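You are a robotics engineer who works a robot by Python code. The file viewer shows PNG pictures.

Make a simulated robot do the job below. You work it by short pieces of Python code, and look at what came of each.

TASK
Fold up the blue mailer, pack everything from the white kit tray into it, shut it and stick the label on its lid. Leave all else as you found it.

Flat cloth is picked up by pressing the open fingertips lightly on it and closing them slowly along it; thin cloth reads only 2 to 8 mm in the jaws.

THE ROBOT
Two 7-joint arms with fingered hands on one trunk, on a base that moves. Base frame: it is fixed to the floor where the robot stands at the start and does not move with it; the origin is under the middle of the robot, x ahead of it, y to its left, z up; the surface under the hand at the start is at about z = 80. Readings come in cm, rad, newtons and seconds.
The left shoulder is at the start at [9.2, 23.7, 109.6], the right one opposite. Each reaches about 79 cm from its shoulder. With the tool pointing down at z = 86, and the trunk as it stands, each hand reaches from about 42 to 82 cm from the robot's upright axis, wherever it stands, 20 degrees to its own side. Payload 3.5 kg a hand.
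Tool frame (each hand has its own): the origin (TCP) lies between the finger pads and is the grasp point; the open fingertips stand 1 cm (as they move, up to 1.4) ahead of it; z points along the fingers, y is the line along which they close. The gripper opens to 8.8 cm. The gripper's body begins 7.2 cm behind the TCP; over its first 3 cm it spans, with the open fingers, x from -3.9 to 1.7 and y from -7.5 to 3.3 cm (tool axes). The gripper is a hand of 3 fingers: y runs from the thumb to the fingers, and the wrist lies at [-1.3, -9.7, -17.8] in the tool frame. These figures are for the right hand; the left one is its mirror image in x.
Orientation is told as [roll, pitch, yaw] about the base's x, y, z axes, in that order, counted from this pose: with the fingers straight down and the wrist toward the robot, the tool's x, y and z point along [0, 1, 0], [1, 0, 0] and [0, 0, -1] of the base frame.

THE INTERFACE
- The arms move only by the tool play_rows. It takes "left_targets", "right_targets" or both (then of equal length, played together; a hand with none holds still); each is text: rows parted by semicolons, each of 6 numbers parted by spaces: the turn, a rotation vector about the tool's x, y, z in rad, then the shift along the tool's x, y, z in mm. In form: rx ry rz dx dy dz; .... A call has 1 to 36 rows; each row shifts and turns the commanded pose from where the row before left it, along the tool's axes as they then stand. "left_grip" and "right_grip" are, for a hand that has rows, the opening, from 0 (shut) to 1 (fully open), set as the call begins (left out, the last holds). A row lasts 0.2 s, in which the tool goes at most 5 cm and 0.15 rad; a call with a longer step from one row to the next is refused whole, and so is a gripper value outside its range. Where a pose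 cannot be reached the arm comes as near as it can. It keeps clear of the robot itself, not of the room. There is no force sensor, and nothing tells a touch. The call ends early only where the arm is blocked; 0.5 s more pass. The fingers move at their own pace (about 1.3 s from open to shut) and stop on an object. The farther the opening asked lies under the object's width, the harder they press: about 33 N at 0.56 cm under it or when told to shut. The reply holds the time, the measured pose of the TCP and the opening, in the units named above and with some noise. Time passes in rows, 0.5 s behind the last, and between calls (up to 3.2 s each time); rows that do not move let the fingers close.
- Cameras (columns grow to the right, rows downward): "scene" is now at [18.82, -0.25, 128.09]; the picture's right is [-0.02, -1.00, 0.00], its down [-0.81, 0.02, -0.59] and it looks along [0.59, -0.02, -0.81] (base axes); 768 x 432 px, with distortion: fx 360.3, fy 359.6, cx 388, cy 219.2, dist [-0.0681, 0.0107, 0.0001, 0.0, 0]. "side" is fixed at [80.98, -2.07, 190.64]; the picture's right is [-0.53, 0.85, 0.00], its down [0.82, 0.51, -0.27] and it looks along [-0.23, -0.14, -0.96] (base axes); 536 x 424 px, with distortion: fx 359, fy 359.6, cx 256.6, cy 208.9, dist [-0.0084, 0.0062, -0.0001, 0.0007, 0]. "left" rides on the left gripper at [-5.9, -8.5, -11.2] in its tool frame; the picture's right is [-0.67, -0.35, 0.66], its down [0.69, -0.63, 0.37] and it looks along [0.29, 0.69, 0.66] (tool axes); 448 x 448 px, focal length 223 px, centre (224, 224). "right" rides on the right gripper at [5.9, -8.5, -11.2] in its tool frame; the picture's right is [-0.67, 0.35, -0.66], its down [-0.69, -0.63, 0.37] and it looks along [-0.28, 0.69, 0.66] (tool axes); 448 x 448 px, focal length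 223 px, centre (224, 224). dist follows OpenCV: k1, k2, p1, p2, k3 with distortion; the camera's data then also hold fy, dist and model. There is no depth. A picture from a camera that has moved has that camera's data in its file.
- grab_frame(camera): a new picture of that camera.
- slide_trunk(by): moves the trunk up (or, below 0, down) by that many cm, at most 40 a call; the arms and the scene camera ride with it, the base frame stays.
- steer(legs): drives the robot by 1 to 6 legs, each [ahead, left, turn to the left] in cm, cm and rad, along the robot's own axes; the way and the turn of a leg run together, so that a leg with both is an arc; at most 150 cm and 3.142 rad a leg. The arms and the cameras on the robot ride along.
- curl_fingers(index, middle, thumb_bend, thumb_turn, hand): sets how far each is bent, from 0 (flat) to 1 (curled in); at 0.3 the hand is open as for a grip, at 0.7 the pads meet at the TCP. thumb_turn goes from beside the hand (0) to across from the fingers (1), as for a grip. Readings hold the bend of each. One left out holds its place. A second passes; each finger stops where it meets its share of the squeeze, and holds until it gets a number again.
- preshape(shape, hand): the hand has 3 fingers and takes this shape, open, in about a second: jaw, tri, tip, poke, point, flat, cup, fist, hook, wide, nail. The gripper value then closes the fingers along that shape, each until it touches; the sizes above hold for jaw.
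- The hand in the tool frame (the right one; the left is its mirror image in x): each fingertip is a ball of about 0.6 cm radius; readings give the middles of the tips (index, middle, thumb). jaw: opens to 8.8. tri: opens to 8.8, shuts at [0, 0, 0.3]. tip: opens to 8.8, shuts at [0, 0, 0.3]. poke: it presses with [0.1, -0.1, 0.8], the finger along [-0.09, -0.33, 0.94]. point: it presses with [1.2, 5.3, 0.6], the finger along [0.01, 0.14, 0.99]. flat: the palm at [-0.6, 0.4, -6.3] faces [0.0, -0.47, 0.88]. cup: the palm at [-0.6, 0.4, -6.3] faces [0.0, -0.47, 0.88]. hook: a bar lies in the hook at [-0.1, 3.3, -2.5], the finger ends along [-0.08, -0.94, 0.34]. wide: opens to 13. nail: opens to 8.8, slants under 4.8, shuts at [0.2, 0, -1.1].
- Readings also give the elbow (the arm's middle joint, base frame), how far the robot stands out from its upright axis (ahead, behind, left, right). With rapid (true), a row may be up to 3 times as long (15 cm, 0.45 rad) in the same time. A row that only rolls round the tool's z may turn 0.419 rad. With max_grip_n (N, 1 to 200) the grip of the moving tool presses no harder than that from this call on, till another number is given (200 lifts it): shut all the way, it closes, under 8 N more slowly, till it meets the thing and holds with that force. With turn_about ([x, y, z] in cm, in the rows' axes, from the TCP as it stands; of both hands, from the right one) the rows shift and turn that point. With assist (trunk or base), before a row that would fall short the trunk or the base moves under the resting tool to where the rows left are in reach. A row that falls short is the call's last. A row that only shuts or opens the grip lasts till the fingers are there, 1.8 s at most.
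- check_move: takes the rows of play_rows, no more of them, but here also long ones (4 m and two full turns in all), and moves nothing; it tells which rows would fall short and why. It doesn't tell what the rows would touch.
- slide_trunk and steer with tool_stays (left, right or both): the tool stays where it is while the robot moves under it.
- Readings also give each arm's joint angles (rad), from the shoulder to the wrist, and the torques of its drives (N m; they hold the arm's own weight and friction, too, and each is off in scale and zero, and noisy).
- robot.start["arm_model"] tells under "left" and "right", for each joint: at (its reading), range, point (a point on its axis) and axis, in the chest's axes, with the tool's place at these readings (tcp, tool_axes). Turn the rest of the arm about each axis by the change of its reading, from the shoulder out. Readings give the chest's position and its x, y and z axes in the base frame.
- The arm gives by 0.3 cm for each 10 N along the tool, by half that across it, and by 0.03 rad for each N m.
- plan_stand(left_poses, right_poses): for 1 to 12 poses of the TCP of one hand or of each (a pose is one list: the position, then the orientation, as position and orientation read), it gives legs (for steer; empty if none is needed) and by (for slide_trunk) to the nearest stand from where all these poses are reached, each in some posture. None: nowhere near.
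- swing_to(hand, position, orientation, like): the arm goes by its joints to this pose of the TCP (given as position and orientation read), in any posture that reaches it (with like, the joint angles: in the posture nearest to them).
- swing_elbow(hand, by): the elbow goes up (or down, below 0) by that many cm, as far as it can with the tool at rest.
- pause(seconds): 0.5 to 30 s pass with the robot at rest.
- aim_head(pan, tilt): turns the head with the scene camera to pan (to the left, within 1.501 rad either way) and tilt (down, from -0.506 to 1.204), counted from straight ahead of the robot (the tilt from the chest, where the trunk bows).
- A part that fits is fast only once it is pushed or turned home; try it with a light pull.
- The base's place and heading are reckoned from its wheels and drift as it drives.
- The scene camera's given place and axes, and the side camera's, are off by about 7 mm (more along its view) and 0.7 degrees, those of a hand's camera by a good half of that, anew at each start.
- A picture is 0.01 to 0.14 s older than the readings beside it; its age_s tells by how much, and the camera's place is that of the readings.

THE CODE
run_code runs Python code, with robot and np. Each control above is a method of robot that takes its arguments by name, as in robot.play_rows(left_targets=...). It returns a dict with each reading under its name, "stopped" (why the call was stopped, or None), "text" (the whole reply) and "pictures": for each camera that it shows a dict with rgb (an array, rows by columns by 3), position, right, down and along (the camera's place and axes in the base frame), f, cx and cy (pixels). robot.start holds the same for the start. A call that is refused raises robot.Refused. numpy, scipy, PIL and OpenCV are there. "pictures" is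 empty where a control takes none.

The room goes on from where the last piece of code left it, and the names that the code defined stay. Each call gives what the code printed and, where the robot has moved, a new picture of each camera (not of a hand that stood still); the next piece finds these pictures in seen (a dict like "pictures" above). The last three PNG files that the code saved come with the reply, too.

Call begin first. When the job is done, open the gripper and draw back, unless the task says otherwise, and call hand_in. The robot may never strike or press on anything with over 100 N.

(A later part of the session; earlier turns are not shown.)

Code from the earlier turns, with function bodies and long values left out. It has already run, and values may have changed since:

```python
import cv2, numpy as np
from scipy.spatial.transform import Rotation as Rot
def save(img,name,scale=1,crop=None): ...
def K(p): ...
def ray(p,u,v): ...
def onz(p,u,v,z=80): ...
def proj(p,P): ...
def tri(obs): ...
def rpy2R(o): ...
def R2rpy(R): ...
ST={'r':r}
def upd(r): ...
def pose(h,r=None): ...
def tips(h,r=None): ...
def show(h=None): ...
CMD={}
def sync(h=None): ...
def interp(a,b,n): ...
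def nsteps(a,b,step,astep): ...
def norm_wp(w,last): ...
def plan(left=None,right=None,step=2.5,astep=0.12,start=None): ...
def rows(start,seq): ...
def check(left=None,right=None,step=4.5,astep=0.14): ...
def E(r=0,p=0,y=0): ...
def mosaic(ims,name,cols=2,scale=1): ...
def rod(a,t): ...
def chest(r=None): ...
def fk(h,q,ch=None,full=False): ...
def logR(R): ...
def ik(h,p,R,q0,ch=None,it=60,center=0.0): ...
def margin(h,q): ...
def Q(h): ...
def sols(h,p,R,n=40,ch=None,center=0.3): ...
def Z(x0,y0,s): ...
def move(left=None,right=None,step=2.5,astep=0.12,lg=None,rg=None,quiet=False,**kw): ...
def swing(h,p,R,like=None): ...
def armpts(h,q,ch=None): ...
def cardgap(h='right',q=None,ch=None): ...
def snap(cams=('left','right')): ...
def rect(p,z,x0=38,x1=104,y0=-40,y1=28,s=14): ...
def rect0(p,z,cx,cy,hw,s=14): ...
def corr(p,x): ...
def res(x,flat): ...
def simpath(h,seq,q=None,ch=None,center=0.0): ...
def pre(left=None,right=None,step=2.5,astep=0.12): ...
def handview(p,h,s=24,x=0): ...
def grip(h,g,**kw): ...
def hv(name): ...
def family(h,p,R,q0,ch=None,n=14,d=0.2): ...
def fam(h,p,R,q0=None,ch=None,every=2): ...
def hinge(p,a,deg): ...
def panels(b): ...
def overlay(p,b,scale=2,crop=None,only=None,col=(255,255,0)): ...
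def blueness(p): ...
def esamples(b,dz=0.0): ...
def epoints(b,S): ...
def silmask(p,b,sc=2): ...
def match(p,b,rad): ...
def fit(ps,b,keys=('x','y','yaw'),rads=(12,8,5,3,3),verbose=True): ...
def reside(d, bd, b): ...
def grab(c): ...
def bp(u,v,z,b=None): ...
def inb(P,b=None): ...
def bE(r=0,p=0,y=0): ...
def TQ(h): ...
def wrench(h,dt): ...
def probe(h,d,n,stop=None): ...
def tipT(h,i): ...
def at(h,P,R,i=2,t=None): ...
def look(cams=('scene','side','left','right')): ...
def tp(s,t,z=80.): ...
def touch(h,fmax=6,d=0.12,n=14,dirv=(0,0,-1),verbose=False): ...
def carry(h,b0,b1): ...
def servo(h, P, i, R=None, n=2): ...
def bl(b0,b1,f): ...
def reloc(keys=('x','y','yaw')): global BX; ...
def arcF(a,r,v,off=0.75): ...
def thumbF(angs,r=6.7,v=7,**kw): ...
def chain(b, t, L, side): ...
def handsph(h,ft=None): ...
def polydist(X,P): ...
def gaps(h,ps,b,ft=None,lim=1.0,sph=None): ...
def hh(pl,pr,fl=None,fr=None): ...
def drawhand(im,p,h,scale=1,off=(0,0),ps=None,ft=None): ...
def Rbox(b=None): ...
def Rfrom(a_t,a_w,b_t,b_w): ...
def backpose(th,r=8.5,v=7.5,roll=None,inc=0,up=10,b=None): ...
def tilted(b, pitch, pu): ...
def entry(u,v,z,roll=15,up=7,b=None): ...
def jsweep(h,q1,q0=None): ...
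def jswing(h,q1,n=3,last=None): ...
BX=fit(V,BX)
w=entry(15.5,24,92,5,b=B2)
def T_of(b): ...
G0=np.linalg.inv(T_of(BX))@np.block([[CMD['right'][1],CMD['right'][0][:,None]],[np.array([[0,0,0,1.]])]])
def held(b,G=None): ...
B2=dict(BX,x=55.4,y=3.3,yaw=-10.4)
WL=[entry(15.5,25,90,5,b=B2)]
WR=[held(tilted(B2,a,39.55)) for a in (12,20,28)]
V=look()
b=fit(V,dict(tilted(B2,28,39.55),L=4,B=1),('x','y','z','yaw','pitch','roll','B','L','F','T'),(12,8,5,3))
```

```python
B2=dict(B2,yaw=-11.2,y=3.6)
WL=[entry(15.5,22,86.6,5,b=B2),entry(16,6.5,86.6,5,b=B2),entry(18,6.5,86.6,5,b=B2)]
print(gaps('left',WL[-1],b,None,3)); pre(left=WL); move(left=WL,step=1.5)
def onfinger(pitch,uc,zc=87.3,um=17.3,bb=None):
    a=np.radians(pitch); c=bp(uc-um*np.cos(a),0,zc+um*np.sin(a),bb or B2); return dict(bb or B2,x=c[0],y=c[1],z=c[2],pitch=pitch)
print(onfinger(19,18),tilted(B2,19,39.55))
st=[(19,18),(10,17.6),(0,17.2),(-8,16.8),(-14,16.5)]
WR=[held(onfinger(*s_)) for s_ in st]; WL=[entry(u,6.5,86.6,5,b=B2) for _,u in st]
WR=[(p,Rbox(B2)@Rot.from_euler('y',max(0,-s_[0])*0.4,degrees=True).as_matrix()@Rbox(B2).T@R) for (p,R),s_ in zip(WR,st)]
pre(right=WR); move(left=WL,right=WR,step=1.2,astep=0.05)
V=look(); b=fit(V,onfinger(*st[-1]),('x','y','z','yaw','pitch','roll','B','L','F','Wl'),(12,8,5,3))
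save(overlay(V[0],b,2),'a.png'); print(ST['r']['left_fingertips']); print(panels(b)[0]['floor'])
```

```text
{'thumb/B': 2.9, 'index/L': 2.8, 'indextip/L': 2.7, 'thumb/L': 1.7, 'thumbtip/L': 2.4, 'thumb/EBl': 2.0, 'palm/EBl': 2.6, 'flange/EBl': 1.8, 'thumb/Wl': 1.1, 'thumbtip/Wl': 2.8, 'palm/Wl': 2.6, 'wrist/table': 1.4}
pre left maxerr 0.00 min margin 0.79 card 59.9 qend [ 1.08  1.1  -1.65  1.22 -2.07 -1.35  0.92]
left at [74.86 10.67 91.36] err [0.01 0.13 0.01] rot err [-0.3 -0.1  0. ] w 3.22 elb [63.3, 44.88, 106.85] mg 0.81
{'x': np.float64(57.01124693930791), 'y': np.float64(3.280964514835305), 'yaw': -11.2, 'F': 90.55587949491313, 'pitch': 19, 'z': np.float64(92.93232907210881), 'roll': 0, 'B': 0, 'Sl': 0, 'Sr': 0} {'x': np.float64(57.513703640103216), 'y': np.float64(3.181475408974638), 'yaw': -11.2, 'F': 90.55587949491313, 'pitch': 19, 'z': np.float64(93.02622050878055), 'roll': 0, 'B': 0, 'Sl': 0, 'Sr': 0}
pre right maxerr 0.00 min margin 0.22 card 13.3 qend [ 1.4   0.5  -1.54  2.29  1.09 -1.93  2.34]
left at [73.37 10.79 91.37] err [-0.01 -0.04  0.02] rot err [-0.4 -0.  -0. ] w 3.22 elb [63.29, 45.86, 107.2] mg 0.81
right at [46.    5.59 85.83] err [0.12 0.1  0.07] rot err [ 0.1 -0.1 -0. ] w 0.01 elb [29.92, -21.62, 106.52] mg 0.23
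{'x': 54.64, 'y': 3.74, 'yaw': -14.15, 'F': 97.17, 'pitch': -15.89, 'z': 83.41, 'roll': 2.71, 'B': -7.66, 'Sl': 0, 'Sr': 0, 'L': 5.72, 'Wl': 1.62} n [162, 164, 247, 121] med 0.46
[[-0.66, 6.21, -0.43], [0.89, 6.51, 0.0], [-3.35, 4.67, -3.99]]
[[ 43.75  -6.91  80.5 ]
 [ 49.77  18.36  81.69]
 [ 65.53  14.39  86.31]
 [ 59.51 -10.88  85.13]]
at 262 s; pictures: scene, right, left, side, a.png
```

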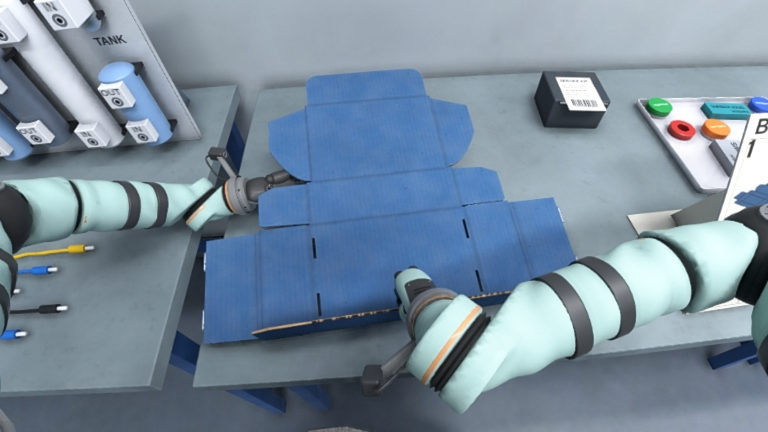

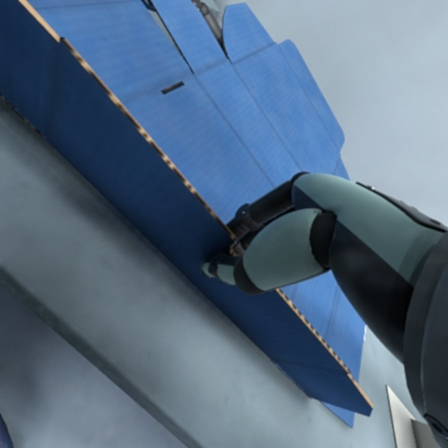

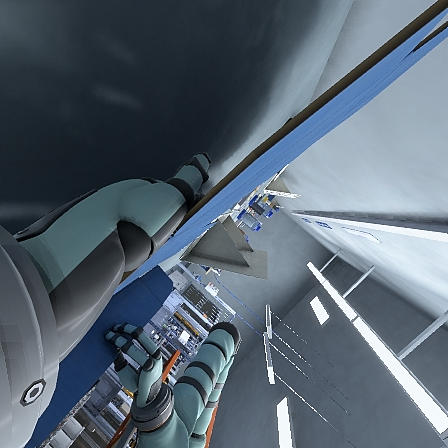

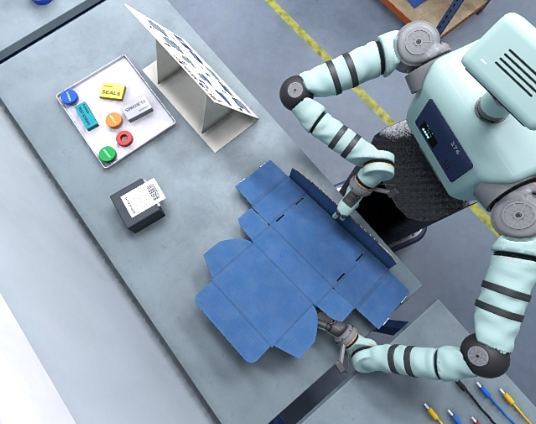

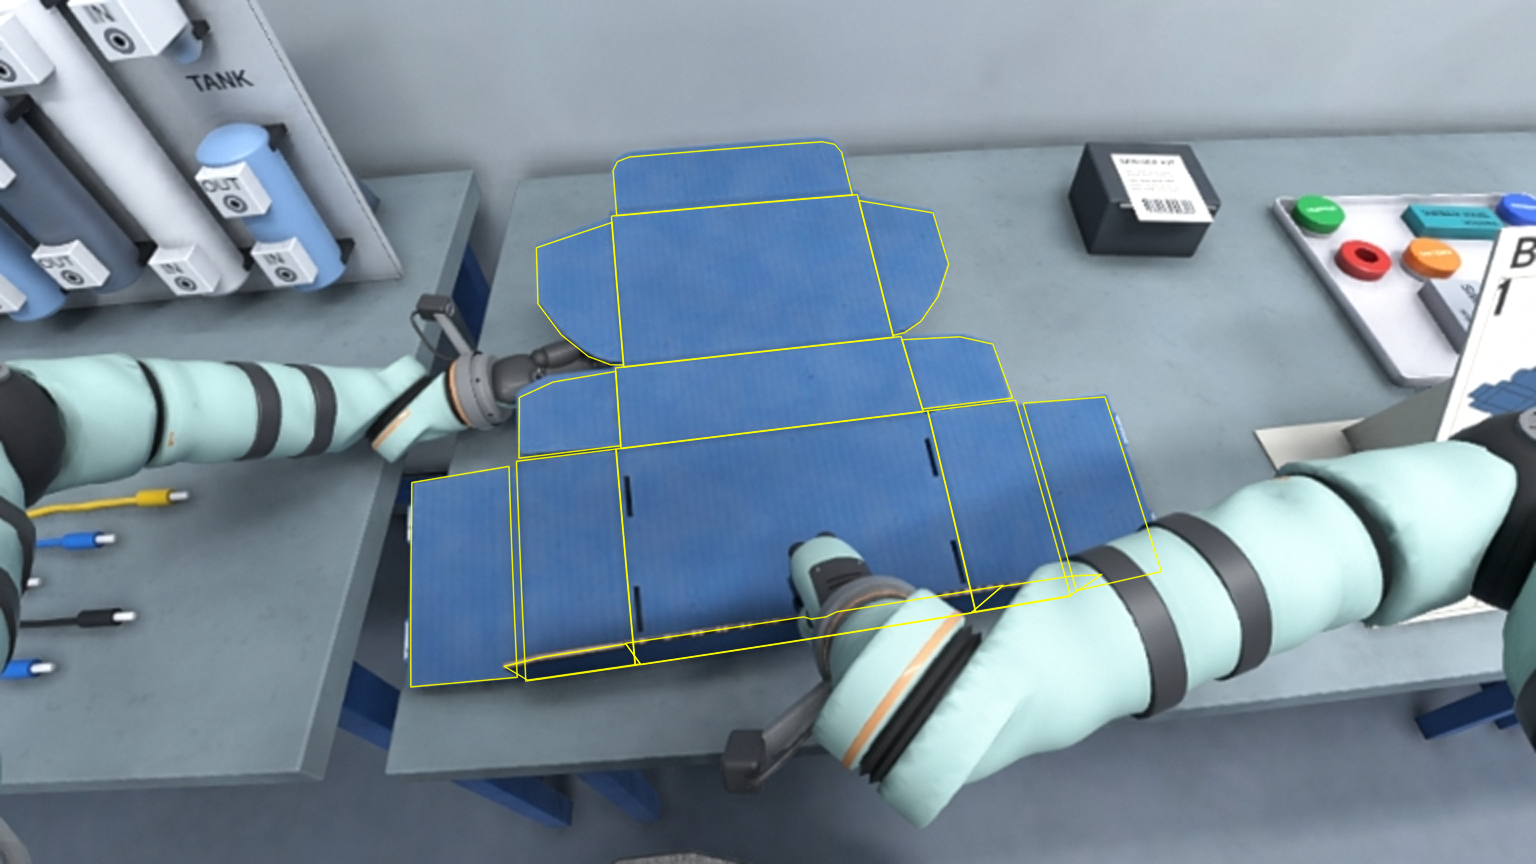

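```python
move(right=[CMD['right'][0]+[0,0,-0.8]],step=0.5)
grip('right',0.5,max_grip_n=200)
move(right=[(CMD['right'][0]+[0.5,0,6],bE(0,0,0))],step=2)
V=look(); b=fit(V,b,('x','y','z','yaw','pitch','roll','B','L','F','Wl'),(12,8,5,3))
Ti=np.linalg.inv(panels(b)[1]['L']); print('left tips in lid frame',(np.c_[tips('left'),np.ones(3)]@Ti.T)[:,:3]); print(panels(b)[0]['floor'])
save(overlay(V[0],b,2),'a.png')
```

```text
right at [46.09  5.52 85.09] err [0.21 0.03 0.13] rot err [-0.  -0.1  0.1] w 0.01 elb [29.59, -21.54, 105.62] mg 0.25
right at [46.56  5.57 91.11] err [0.18 0.08 0.15] rot err [-0.3 -0.2  0.1] w 4.37 elb [31.17, -21.85, 110.88] mg 0.21
{'x': 54.48, 'y': 3.31, 'yaw': -13.67, 'F': 92.25, 'pitch': -15.99, 'z': 83.4, 'roll': 2.55, 'B': -8.71, 'Sl': 0, 'Sr': 0, 'L': 6.64, 'Wl': 1.6} n [152, 161, 257, 137] med 0.49
left tips in lid frame [[18.12  7.81 -0.98]
 [16.59  7.26 -0.76]
 [20.47 11.49 -2.77]]
[[ 43.67  -7.43  80.52]
 [ 49.5   17.89  81.63]
 [ 65.28  14.05  86.28]
 [ 59.46 -11.26  85.17]]
at 267 s; pictures: scene, right, side, a.png
```

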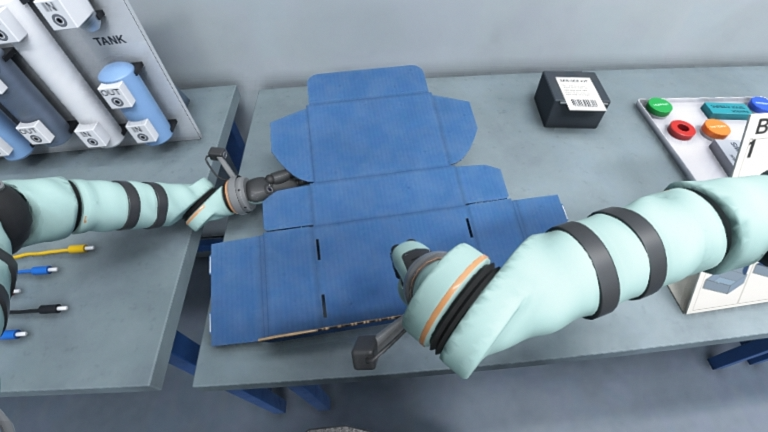

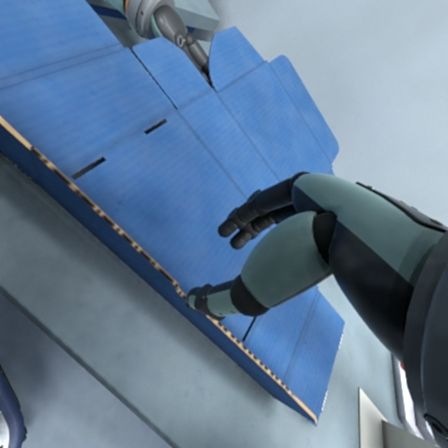

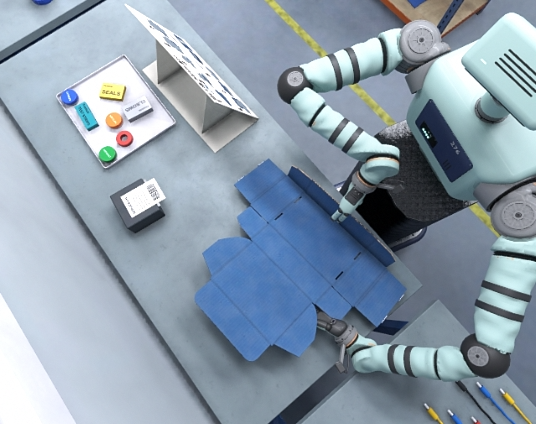

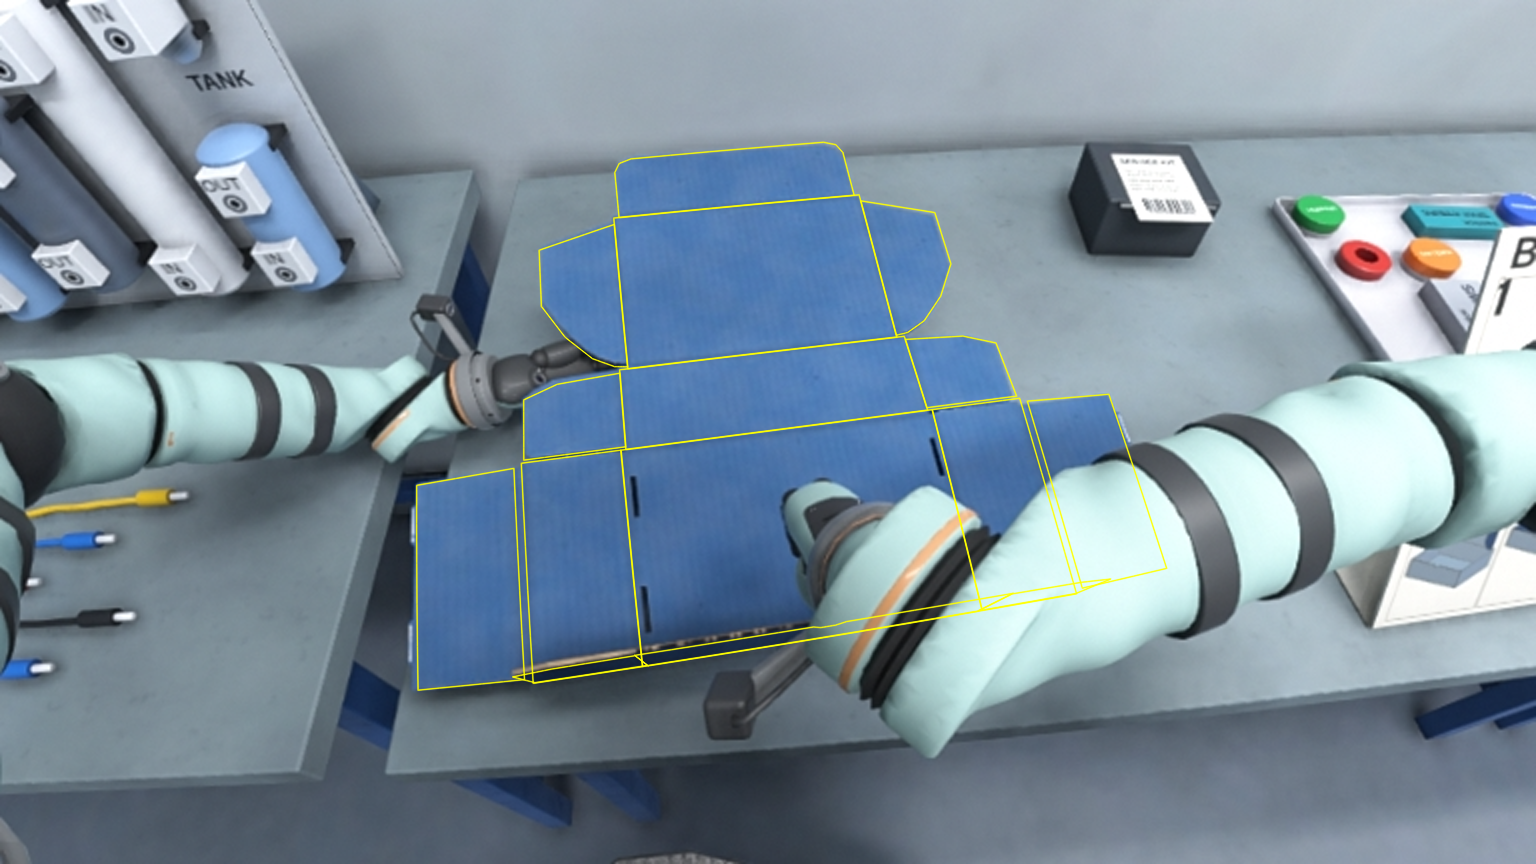

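```python
BX=dict(BX,x=54.8,y=3.25,yaw=-13.3,F=90)
Rr=bE(0,0,25)
move(right=[(bp(-0.5,2,92),Rr),(bp(-0.5,2,86),Rr)],step=2)
Lend=backpose(55,r=9,v=7.5,roll=48,inc=2,up=11)
L0=CMD['left']; Ls=interp(L0,Lend,20)
print(gaps('left',Lend,dict(BX,B=55),None,1), gaps('right',(bp(-0.3,2,81.1),Rr),dict(BX,B=95),None,1.5))
tr=TQ('right');tl=TQ('left')
for z,k in ((84.0,2),(82.9,6),(82.0,12)):
    move(left=[Ls[k]],right=[bp(-0.4,2,z)],step=0.5,astep=0.05,quiet=True)
    print(z,'R',wrench('right',TQ('right')-tr).round(1),tips('right')[:,2],'L',ST['r']['left_fingertips'][:2])
V=look(); b=fit(V,dict(BX,pitch=-3,z=81,B=40),('x','y','z','yaw','pitch','roll','B','L','F','Wl','EBl'),(25,12,8,5,3))
Ti=np.linalg.inv(panels(b)[1]['L']); print('left tips in lid frame',(np.c_[tips('left'),np.ones(3)]@Ti.T)[:,:3])
save(overlay(V[0],b,2),'a.png')
```

```text
right at [54.81  5.32 86.14] err [0.04 0.01 0.14] rot err [-0.2 -0.  -0.1] w 4.37 elb [29.55, -21.81, 105.54] mg 0.59
{'middle/B': 0.5, 'middletip/B': 0.2, 'index/L': 0.6, 'indextip/L': 0.4, 'middle/L': 0.5, 'middletip/L': 0.1, 'thumb/Wl': 0.7} {'index/floor': 0.3, 'indextip/floor': -0.1, 'middle/floor': 0.2, 'middletip/floor': -0.1, 'thumb/floor': 0.5, 'thumbtip/floor': -0.1, 'index/table': 0.6, 'indextip/table': 0.2, 'middle/table': 0.5, 'middletip/table': 0.2, 'thumb/table': 0.8, 'thumbtip/table': 0.2}
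84.0 R [2.8 0.3 3.3] [83.83 83.85 83.84] L [[-0.6, 6.16, -0.34], [0.87, 6.47, 0.05]]
82.9 R [-2.  -1.7  8.6] [82.95 83.03 82.95] L [[-0.6, 6.16, -0.34], [0.88, 6.68, -0.15]]
82.0 R [-4.1 -3.1  9.4] [81.97 82.05 81.97] L [[-0.65, 6.22, -0.34], [0.92, 6.53, -0.14]]
{'x': 54.82, 'y': 3.09, 'yaw': -12.19, 'F': 84.33, 'pitch': 4.65, 'z': 82.29, 'roll': -0.29, 'B': 43.63, 'Sl': 0, 'Sr': 0, 'L': -1.98, 'Wl': 5.65, 'EBl': 6.05} n [111, 159, 172, 59] med 0.38
left tips in lid frame [[17.99  7.64 -0.5 ]
 [16.38  7.52 -0.45]
 [21.08 10.86 -2.26]]
at 275 s; pictures: scene, right, left, side, a.png
```

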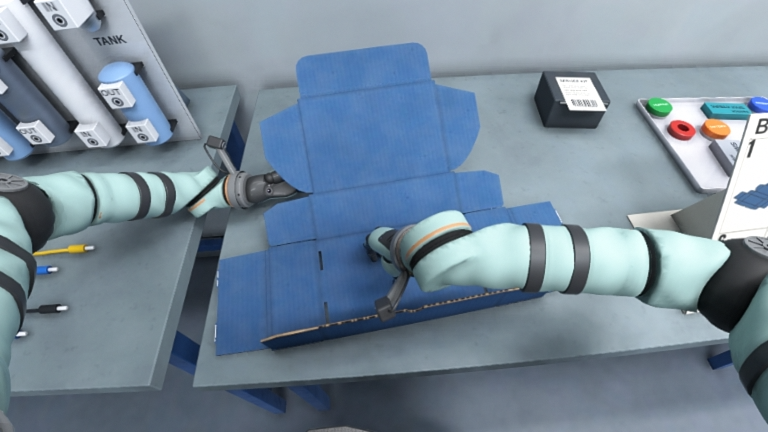

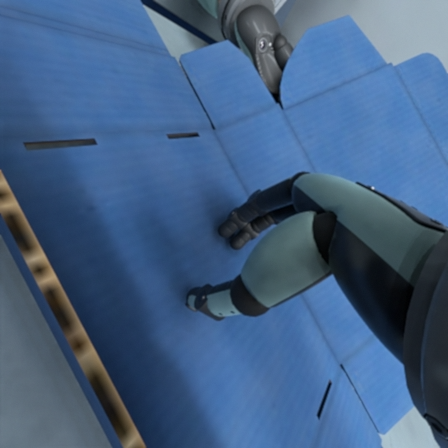

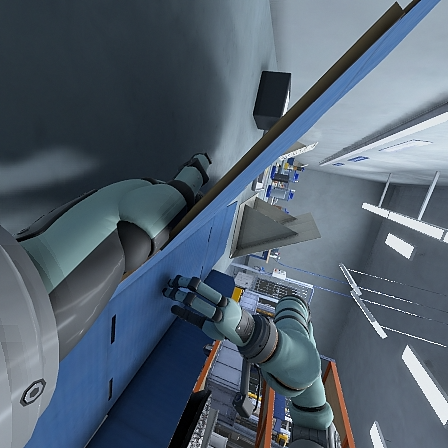

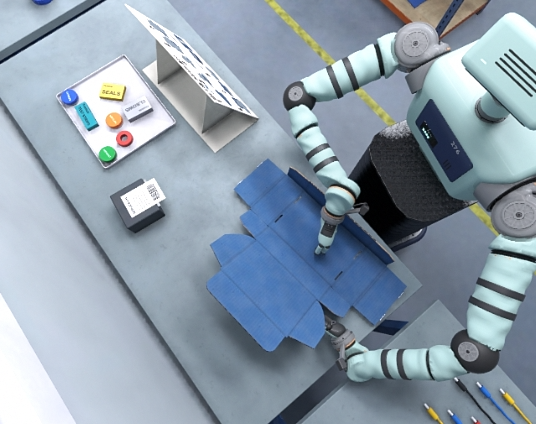

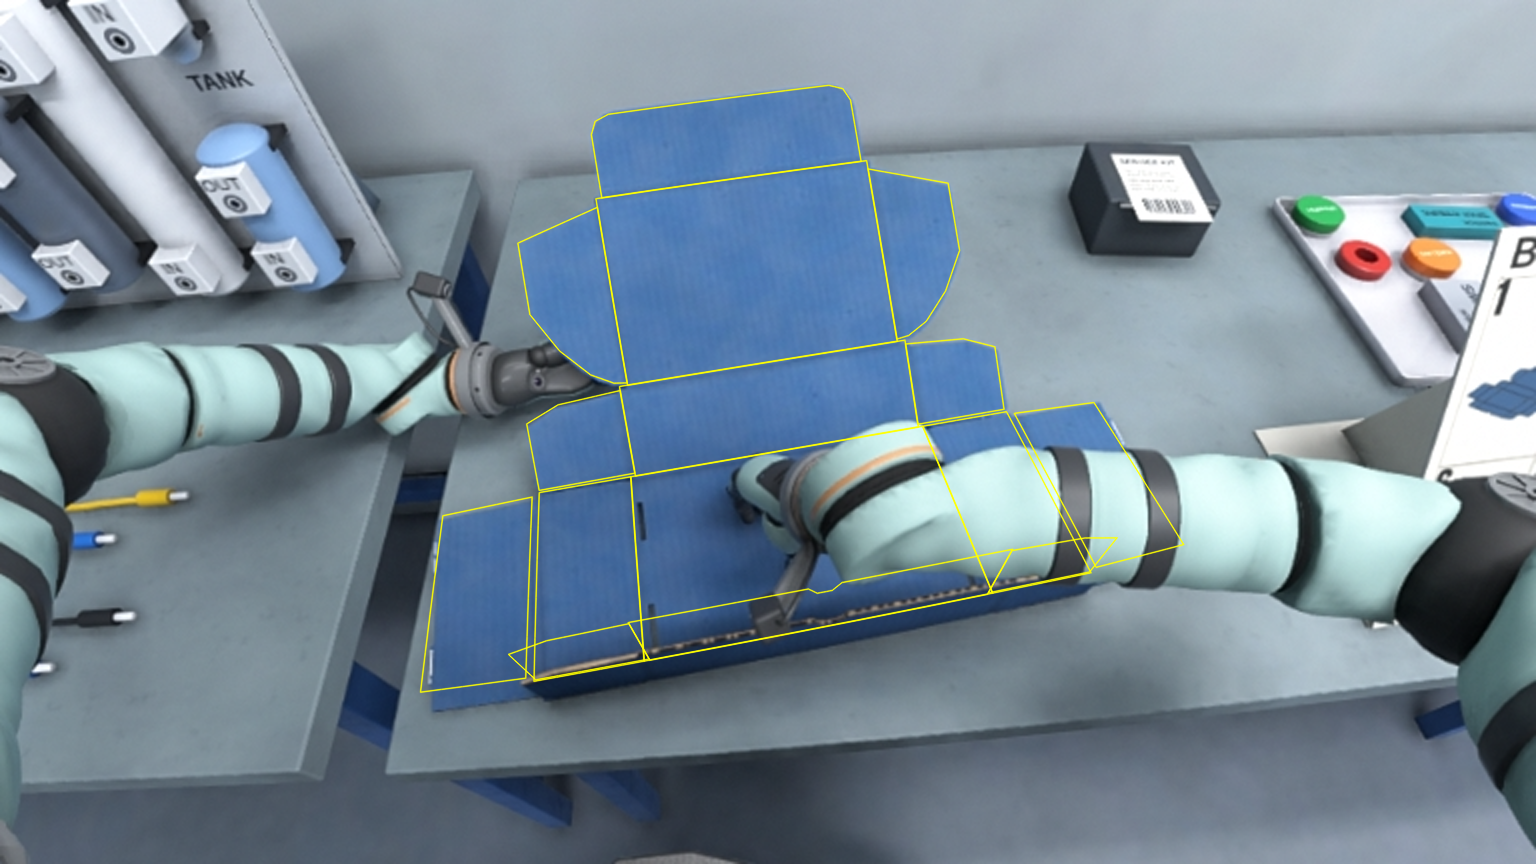

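```python
move(left=[Lend],right=[bp(-0.4,2,80.65)],step=0.4,astep=0.04)
print('R',wrench('right',TQ('right')-tr).round(1),tips('right')[:,2])
V=look(); BX=fit(V,dict(BX,B=55),('x','y','yaw','B','L'),(12,8,5,3))
WL=[backpose(t,r=9,v=7.5,roll=t-7,inc=2,up=11) for t in (65,75,85,93,100)]
print(gaps('right',CMD['right'],dict(BX,B=100,L=3),None,1.5))
move(left=WL,step=0.6,astep=0.06)
print('R',wrench('right',TQ('right')-tr).round(1),tips('right')[:,2],'L',ST['r']['left_fingertips'][:2])
V=look(); b=fit(V,dict(BX,B=100),('x','y','yaw','B','L'),(20,12,8,5,3))
save(overlay(V[0],b,2),'a.png')
```

```text
left at [69.34 12.18 90.81] err [ 0.13 -0.07  0.29] rot err [ 0.2 -0.2  0.1] w 3.27 elb [63.62, 43.28, 106.93] mg 0.56
right at [54.95  5.39 81.25] err [0.08 0.1  0.6 ] rot err [-0.2 -0.1 -0. ] w 4.58 elb [28.66, -20.7, 102.42] mg 0.67
R [-0.3 -0.8 14.8] [80.92 80.92 80.95]
{'x': 53.77, 'y': 3.33, 'yaw': -10.38, 'F': 90, 'pitch': 0, 'z': 80.15, 'roll': 0, 'B': 43.98, 'Sl': 0, 'Sr': 0, 'L': 12.24} n [180, 122, 99, 11] med 0.57
{'index/floor': -0.1, 'indextip/floor': -0.5, 'middle/floor': -0.2, 'middletip/floor': -0.5, 'thumb/floor': 0.0, 'thumbtip/floor': -0.5, 'index/table': 0.2, 'indextip/table': -0.2, 'middle/table': 0.1, 'middletip/table': -0.2, 'thumb/table': 0.3, 'thumbtip/table': -0.2}
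left at [59.5  14.58 90.11] err [0.02 0.03 0.14] rot err [0.1 0.  0. ] w 3.2 elb [61.71, 51.64, 112.54] mg 0.31
R [ 0.5 -0.1 16.7] [80.83 80.98 80.93] L [[-0.81, 6.08, -0.27], [0.27, 5.74, 0.38]]
{'x': 53.56, 'y': 3.32, 'yaw': -9.97, 'F': 90, 'pitch': 0, 'z': 80.15, 'roll': 0, 'B': 95.23, 'Sl': 0, 'Sr': 0, 'L': 6.44} n [170, 126, 228, 23] med 0.5
at 281 s; pictures: scene, right, left, side, a.png
```

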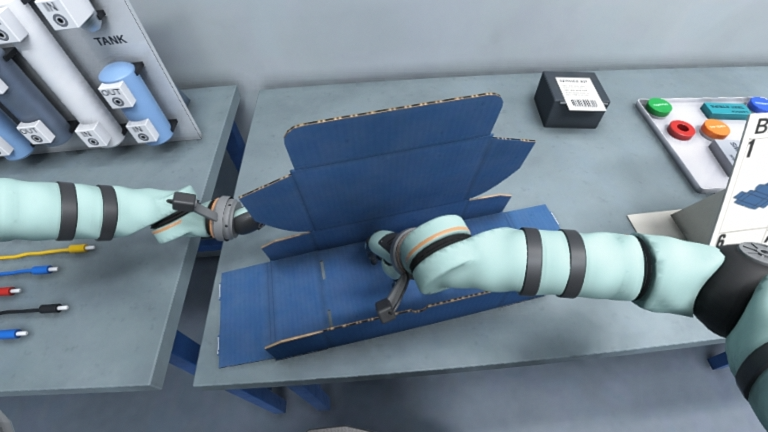

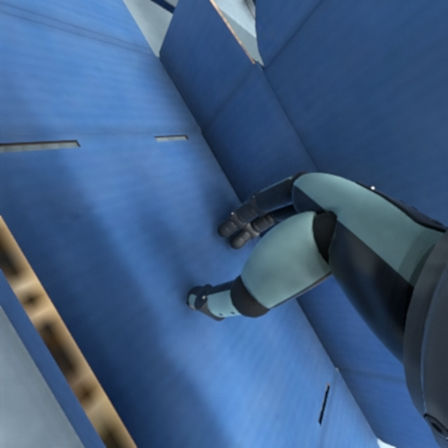

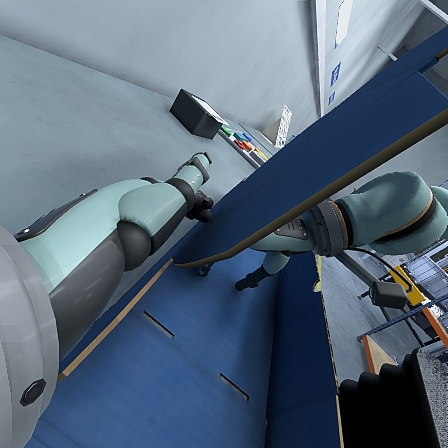

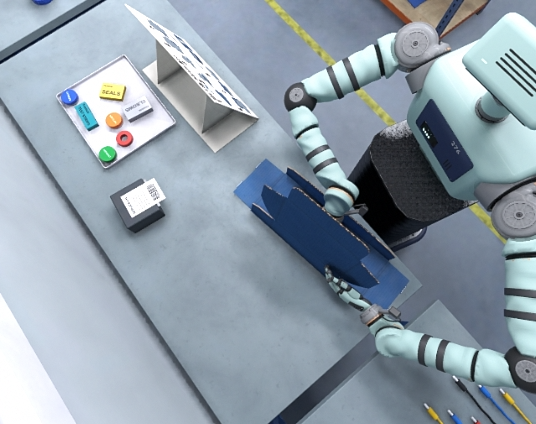

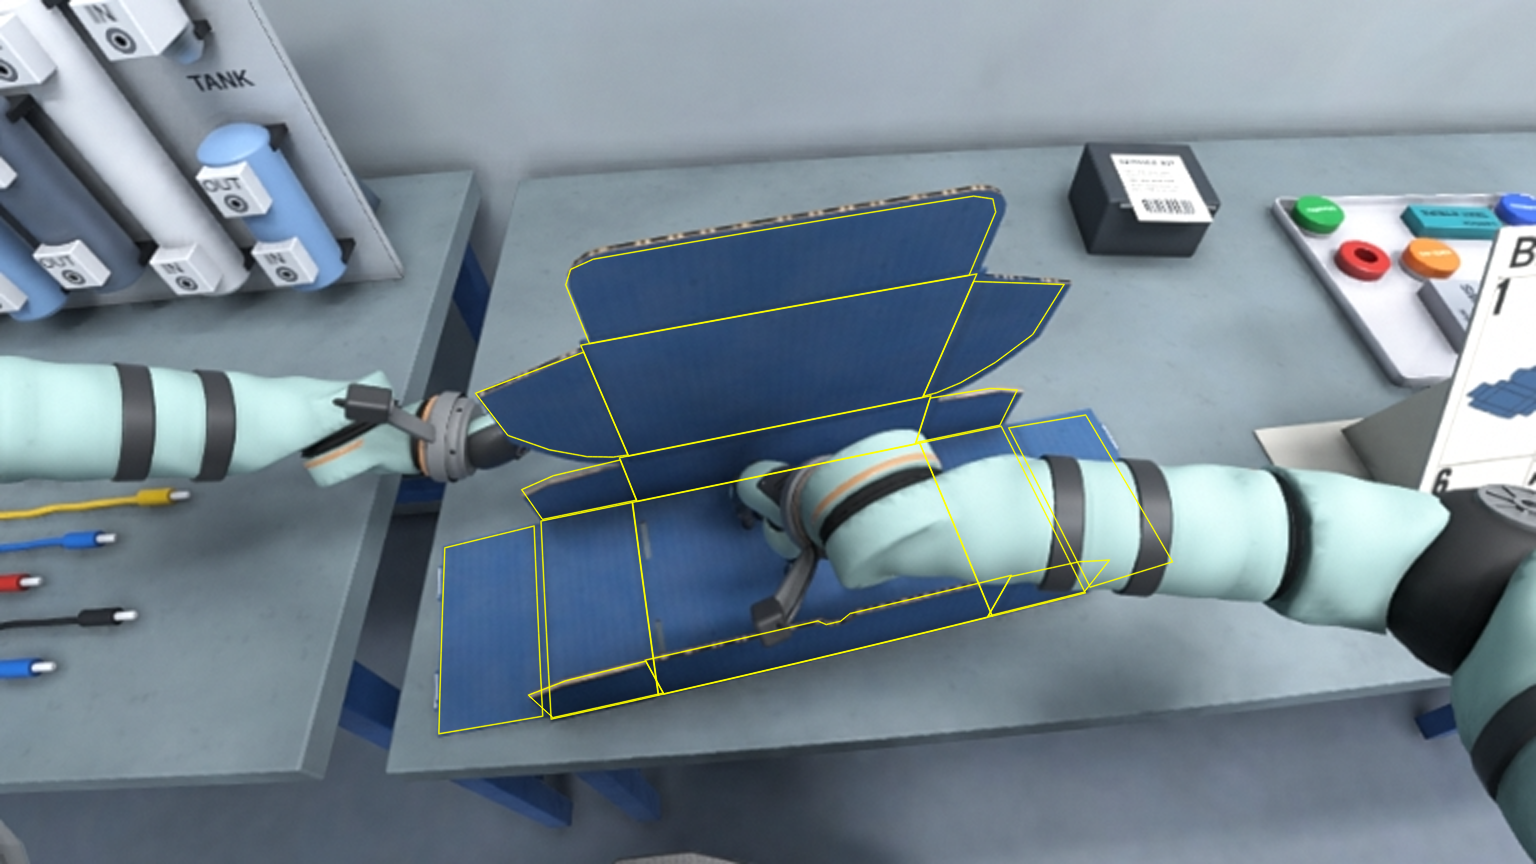

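```python
BX=b
move(left=[backpose(t,r=9,v=7.5,roll=t-7,inc=2,up=11) for t in (88,75,62,52)],step=1,astep=0.08)
V=look(); BX=fit(V,dict(BX,B=58,L=0),('x','y','yaw','B','L'),(20,12,8,5,3))
JAW=lambda g,h='right':[[0.48*(1 if h=='right' else -1),0.6+4.4*g,0.33],[-0.93*(1 if h=='right' else -1),0.6+4.4*g,0.3],[0,-0.6-4.4*g,0.3]]
for pit,yaw in ((-6,0),(-12,0),(-12,20),(-6,20)):
    ps=(bp(-7.3,4,81.2),bE(0,pit,yaw)); print(pit,yaw,gaps('right',ps,dict(BX,B=134,L=4),JAW(.35),2.5))
    pre(right=[(bp(-3,3,91),bE(0,0,yaw)),(bp(-7.3,4,91),bE(0,pit,yaw)),ps])
```

```text
left at [67.93 13.15 90.3 ] err [-0.03  0.1  -0.03] rot err [-0.4 -0.4 -0.3] w 3.28 elb [63.51, 44.93, 106.75] mg 0.60
{'x': 53.58, 'y': 3.26, 'yaw': -9.62, 'F': 90, 'pitch': 0, 'z': 80.15, 'roll': 0, 'B': 49.97, 'Sl': 0, 'Sr': 0, 'L': 4.12} n [166, 154, 193, 17] med 0.66
-6 0 {'index/floor': 0.6, 'indextip/floor': 0.2, 'middle/floor': 0.6, 'middletip/floor': 0.3, 'thumb/floor': 0.9, 'thumbtip/floor': 0.4, 'index/F': 2.2, 'middle/F': 2.3, 'thumb/F': 0.5, 'thumbtip/F': 0.2, 'palm/F': 0.4, 'flange/T': 2.5, 'wrist/T': 0.3, 'index/table': 0.9, 'indextip/table': 0.5, 'middle/table': 0.9, 'middletip/table': 0.6, 'thumb/table': 0.6, 'thumbtip/table': 0.1}
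pre right maxerr 0.00 min margin 0.22 card 13.1 qend [ 1.23  0.38 -1.57  2.14  0.87 -1.91  2.25]
-12 0 {'index/floor': 0.9, 'indextip/floor': 0.5, 'middle/floor': 0.8, 'middletip/floor': 0.5, 'thumb/floor': 0.8, 'thumbtip/floor': 0.2, 'index/F': 1.5, 'middle/F': 1.6, 'thumb/F': 0.5, 'thumbtip/F': 0.2, 'palm/F': 0.1, 'wrist/T': 2.5, 'index/table': 1.2, 'indextip/table': 0.8, 'middle/table': 1.1, 'middletip/table': 0.8, 'thumb/table': 0.4, 'thumbtip/table': -0.1}
pre right maxerr 0.00 min margin 0.18 card 13.1 qend [ 1.24  0.37 -1.65  2.16  0.75 -1.94  2.34]
-12 20 {'index/floor': 0.9, 'indextip/floor': 0.5, 'middle/floor': 0.8, 'middletip/floor': 0.5, 'thumb/floor': 0.7, 'thumbtip/floor': 0.1, 'index/F': 1.2, 'indextip/F': 2.3, 'middle/F': 1.8, 'thumb/F': 0.4, 'thumbtip/F': 0.1, 'palm/F': 0.1, 'wrist/T': 1.5, 'index/table': 1.2, 'indextip/table': 0.8, 'middle/table': 1.1, 'middletip/table': 0.8, 'thumb/table': 0.4, 'thumbtip/table': -0.1}
pre right maxerr 0.01 min margin 0.14 card 12.6 qend [ 1.11  0.53 -1.52  2.2   0.53 -1.45  1.72]
-6 20 {'index/floor': 0.6, 'indextip/floor': 0.2, 'middle/floor': 0.6, 'middletip/floor': 0.3, 'thumb/floor': 0.8, 'thumbtip/floor': 0.3, 'index/F': 1.8, 'indextip/F': 2.3, 'middle/F': 2.5, 'thumb/F': 0.4, 'thumbtip/F': 0.1, 'palm/F': 0.3, 'flange/L': 2.1, 'flange/T': 1.9, 'wrist/T': -0.5, 'index/table': 0.9, 'indextip/table': 0.5, 'middle/table': 0.9, 'middletip/table': 0.6, 'thumb/table': 0.6, 'thumbtip/table': 0.1}
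pre right maxerr 0.00 min margin 0.19 card 12.6 qend [ 1.15  0.51 -1.49  2.17  0.71 -1.49  1.69]
at 285 s; pictures: scene, left, side
```

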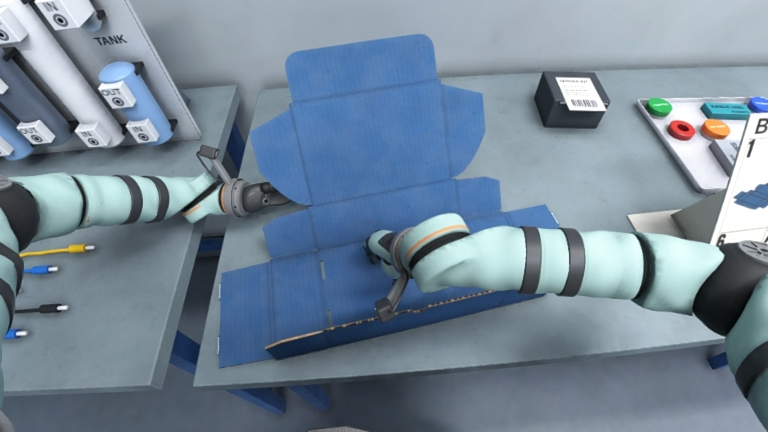

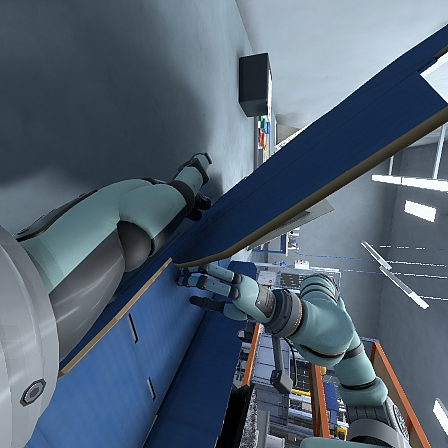

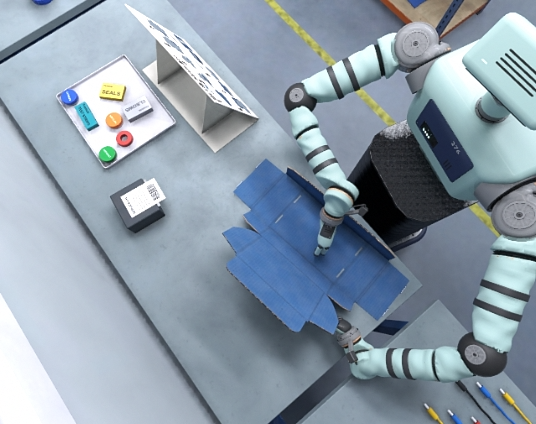

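```python
move(right=[CMD['right'][0]+[0,0,1.5],(bp(-3,3,90.5),bE(0,0,5))],step=2)
V=look(); BX=fit(V,BX,('x','y','yaw','B','L','F'),(8,5,3))
Rr=bE(0,-10,0)
move(right=[(bp(-7.8,5,90.5),Rr),(bp(-7.8,5,83),Rr)],rg=0.35,step=2)
move(right=[(bp(-7.4,5,81.35),Rr)],step=1); print(inb(tips('right')))
touch('right',5)
V=look(); BX=fit(V,BX,('x','y','yaw','B','L','F'),(8,5,3)); print(inb(tips('right')))
```

```text
right at [51.19  6.62 90.63] err [ 0.06 -0.1   0.13] rot err [ 0.2 -0.2  0.3] w 4.45 elb [31.03, -20.5, 107.61] mg 0.40
{'x': 53.63, 'y': 3.32, 'yaw': -9.85, 'F': 89.29, 'pitch': 0, 'z': 80.15, 'roll': 0, 'B': 48.14, 'Sl': 0, 'Sr': 0, 'L': 6.66} n [160, 150, 243, 79] med 0.59
right at [46.73  9.44 83.09] err [-0.07 -0.14  0.09] rot err [ 0.1 -0.   0.1] w 3.16 elb [30.88, -17.94, 102.36] mg 0.33
right at [47.14  9.33 81.41] err [-0.05 -0.18  0.06] rot err [-0.  -0.   0.1] w 3.16 elb [30.78, -17.9, 101.99] mg 0.37
[[-5.32  5.3  81.45]
 [-5.33  3.9  81.52]
 [-9.55  4.82 80.79]]
right touch: cmd [47.19  9.51 80.99] tipz [81.49 81.56 80.95] F [-1.5  0.8  7.7] steps 3
{'x': 53.69, 'y': 3.09, 'yaw': -9.79, 'F': 88.67, 'pitch': 0, 'z': 80.15, 'roll': 0, 'B': 49.01, 'Sl': 0, 'Sr': 0, 'L': 5.84} n [187, 147, 240, 66] med 0.82
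[[-5.29  5.73 81.49]
 [-5.3   4.33 81.56]
 [-9.44  5.35 80.95]]
at 291 s; pictures: scene, right, side
```

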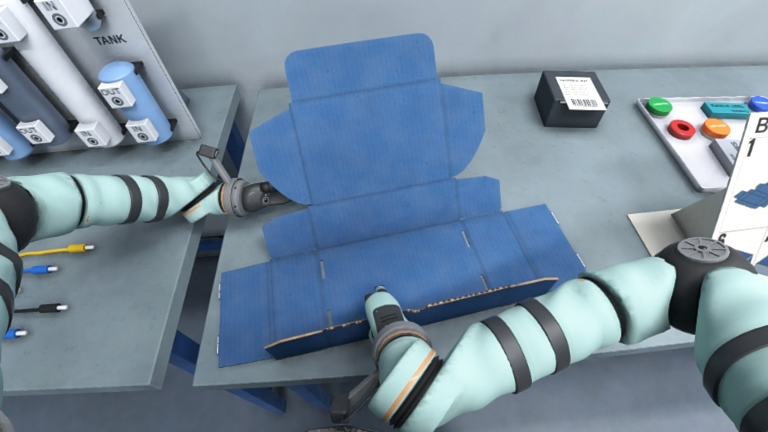

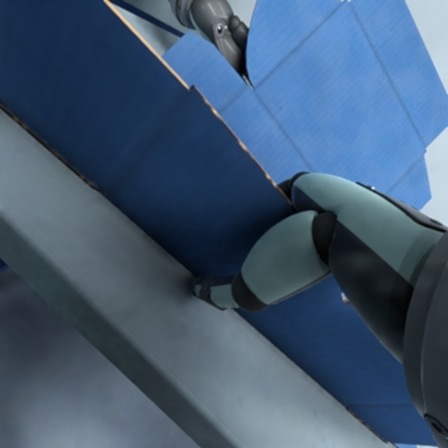

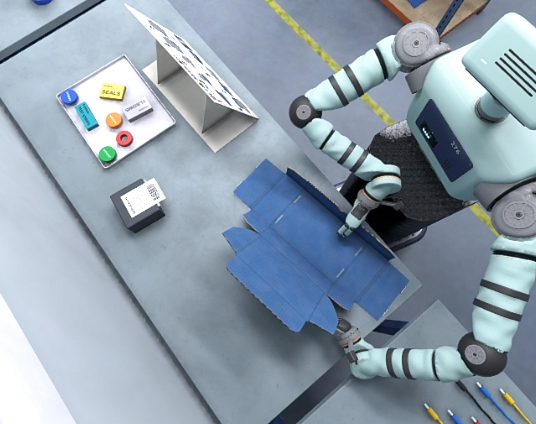

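```python
move(right=[CMD['right'][0]+[0,0,0.1]],quiet=True)
def bpz(t,r=7.3): return backpose(t,r=r,v=7.0,roll=t-3,inc=2,up=13)
WL=[backpose(62,r=8.6,v=7.3,roll=57,inc=2,up=11),backpose(75,r=8,v=7,roll=70,inc=2,up=12)]+[bpz(t) for t in (88,100,110,120)]
for t in (100,120,134): print(t,gaps('left',bpz(t),dict(BX,B=t,L=0),None,0.6))
pre(left=WL+[bpz(138)]); tr=TQ('right')
move(left=WL,step=0.6,astep=0.06)
print('R',wrench('right',TQ('right')-tr).round(1),'L',ST['r']['left_fingertips'][:2])
V=look(); b=fit(V,dict(BX,B=115,L=4),('x','y','yaw','B','L','F'),(20,12,8,5,3))
save(overlay(V[0],b,2),'a.png'); save(overlay(V[2],b,2),'b.png')
```

```text
100 {'indextip/B': 0.4, 'middle/B': 0.5, 'middletip/B': 0.2, 'indextip/L': 0.4, 'thumb/Wl': 0.5}
120 {'indextip/B': 0.4, 'middle/B': 0.5, 'middletip/B': 0.2, 'indextip/L': 0.4, 'thumb/Wl': 0.5}
134 {'indextip/B': 0.4, 'middle/B': 0.5, 'middletip/B': 0.2, 'indextip/L': 0.4, 'thumb/Wl': 0.5}
pre left maxerr 0.00 min margin 0.23 card 54.7 qend [ 0.68  1.39 -1.26  2.05 -2.62 -0.35 -1.71]
left at [57.16 14.32 86.16] err [0.16 0.05 0.07] rot err [-0.3 -0.4 -0.1] w 3.32 elb [61.27, 52.61, 111.41] mg 0.29
R [-0.7  1.3 -1.2] L [[-0.62, 5.9, -0.17], [1.13, 6.29, 0.04]]
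{'x': 53.47, 'y': 3.35, 'yaw': -8.09, 'F': 88.33, 'pitch': 0, 'z': 80.15, 'roll': 0, 'B': 114.75, 'Sl': 0, 'Sr': 0, 'L': -0.15} n [169, 144, 48, 67] med 0.64
at 296 s; pictures: scene, left, side, a.png, b.png
```

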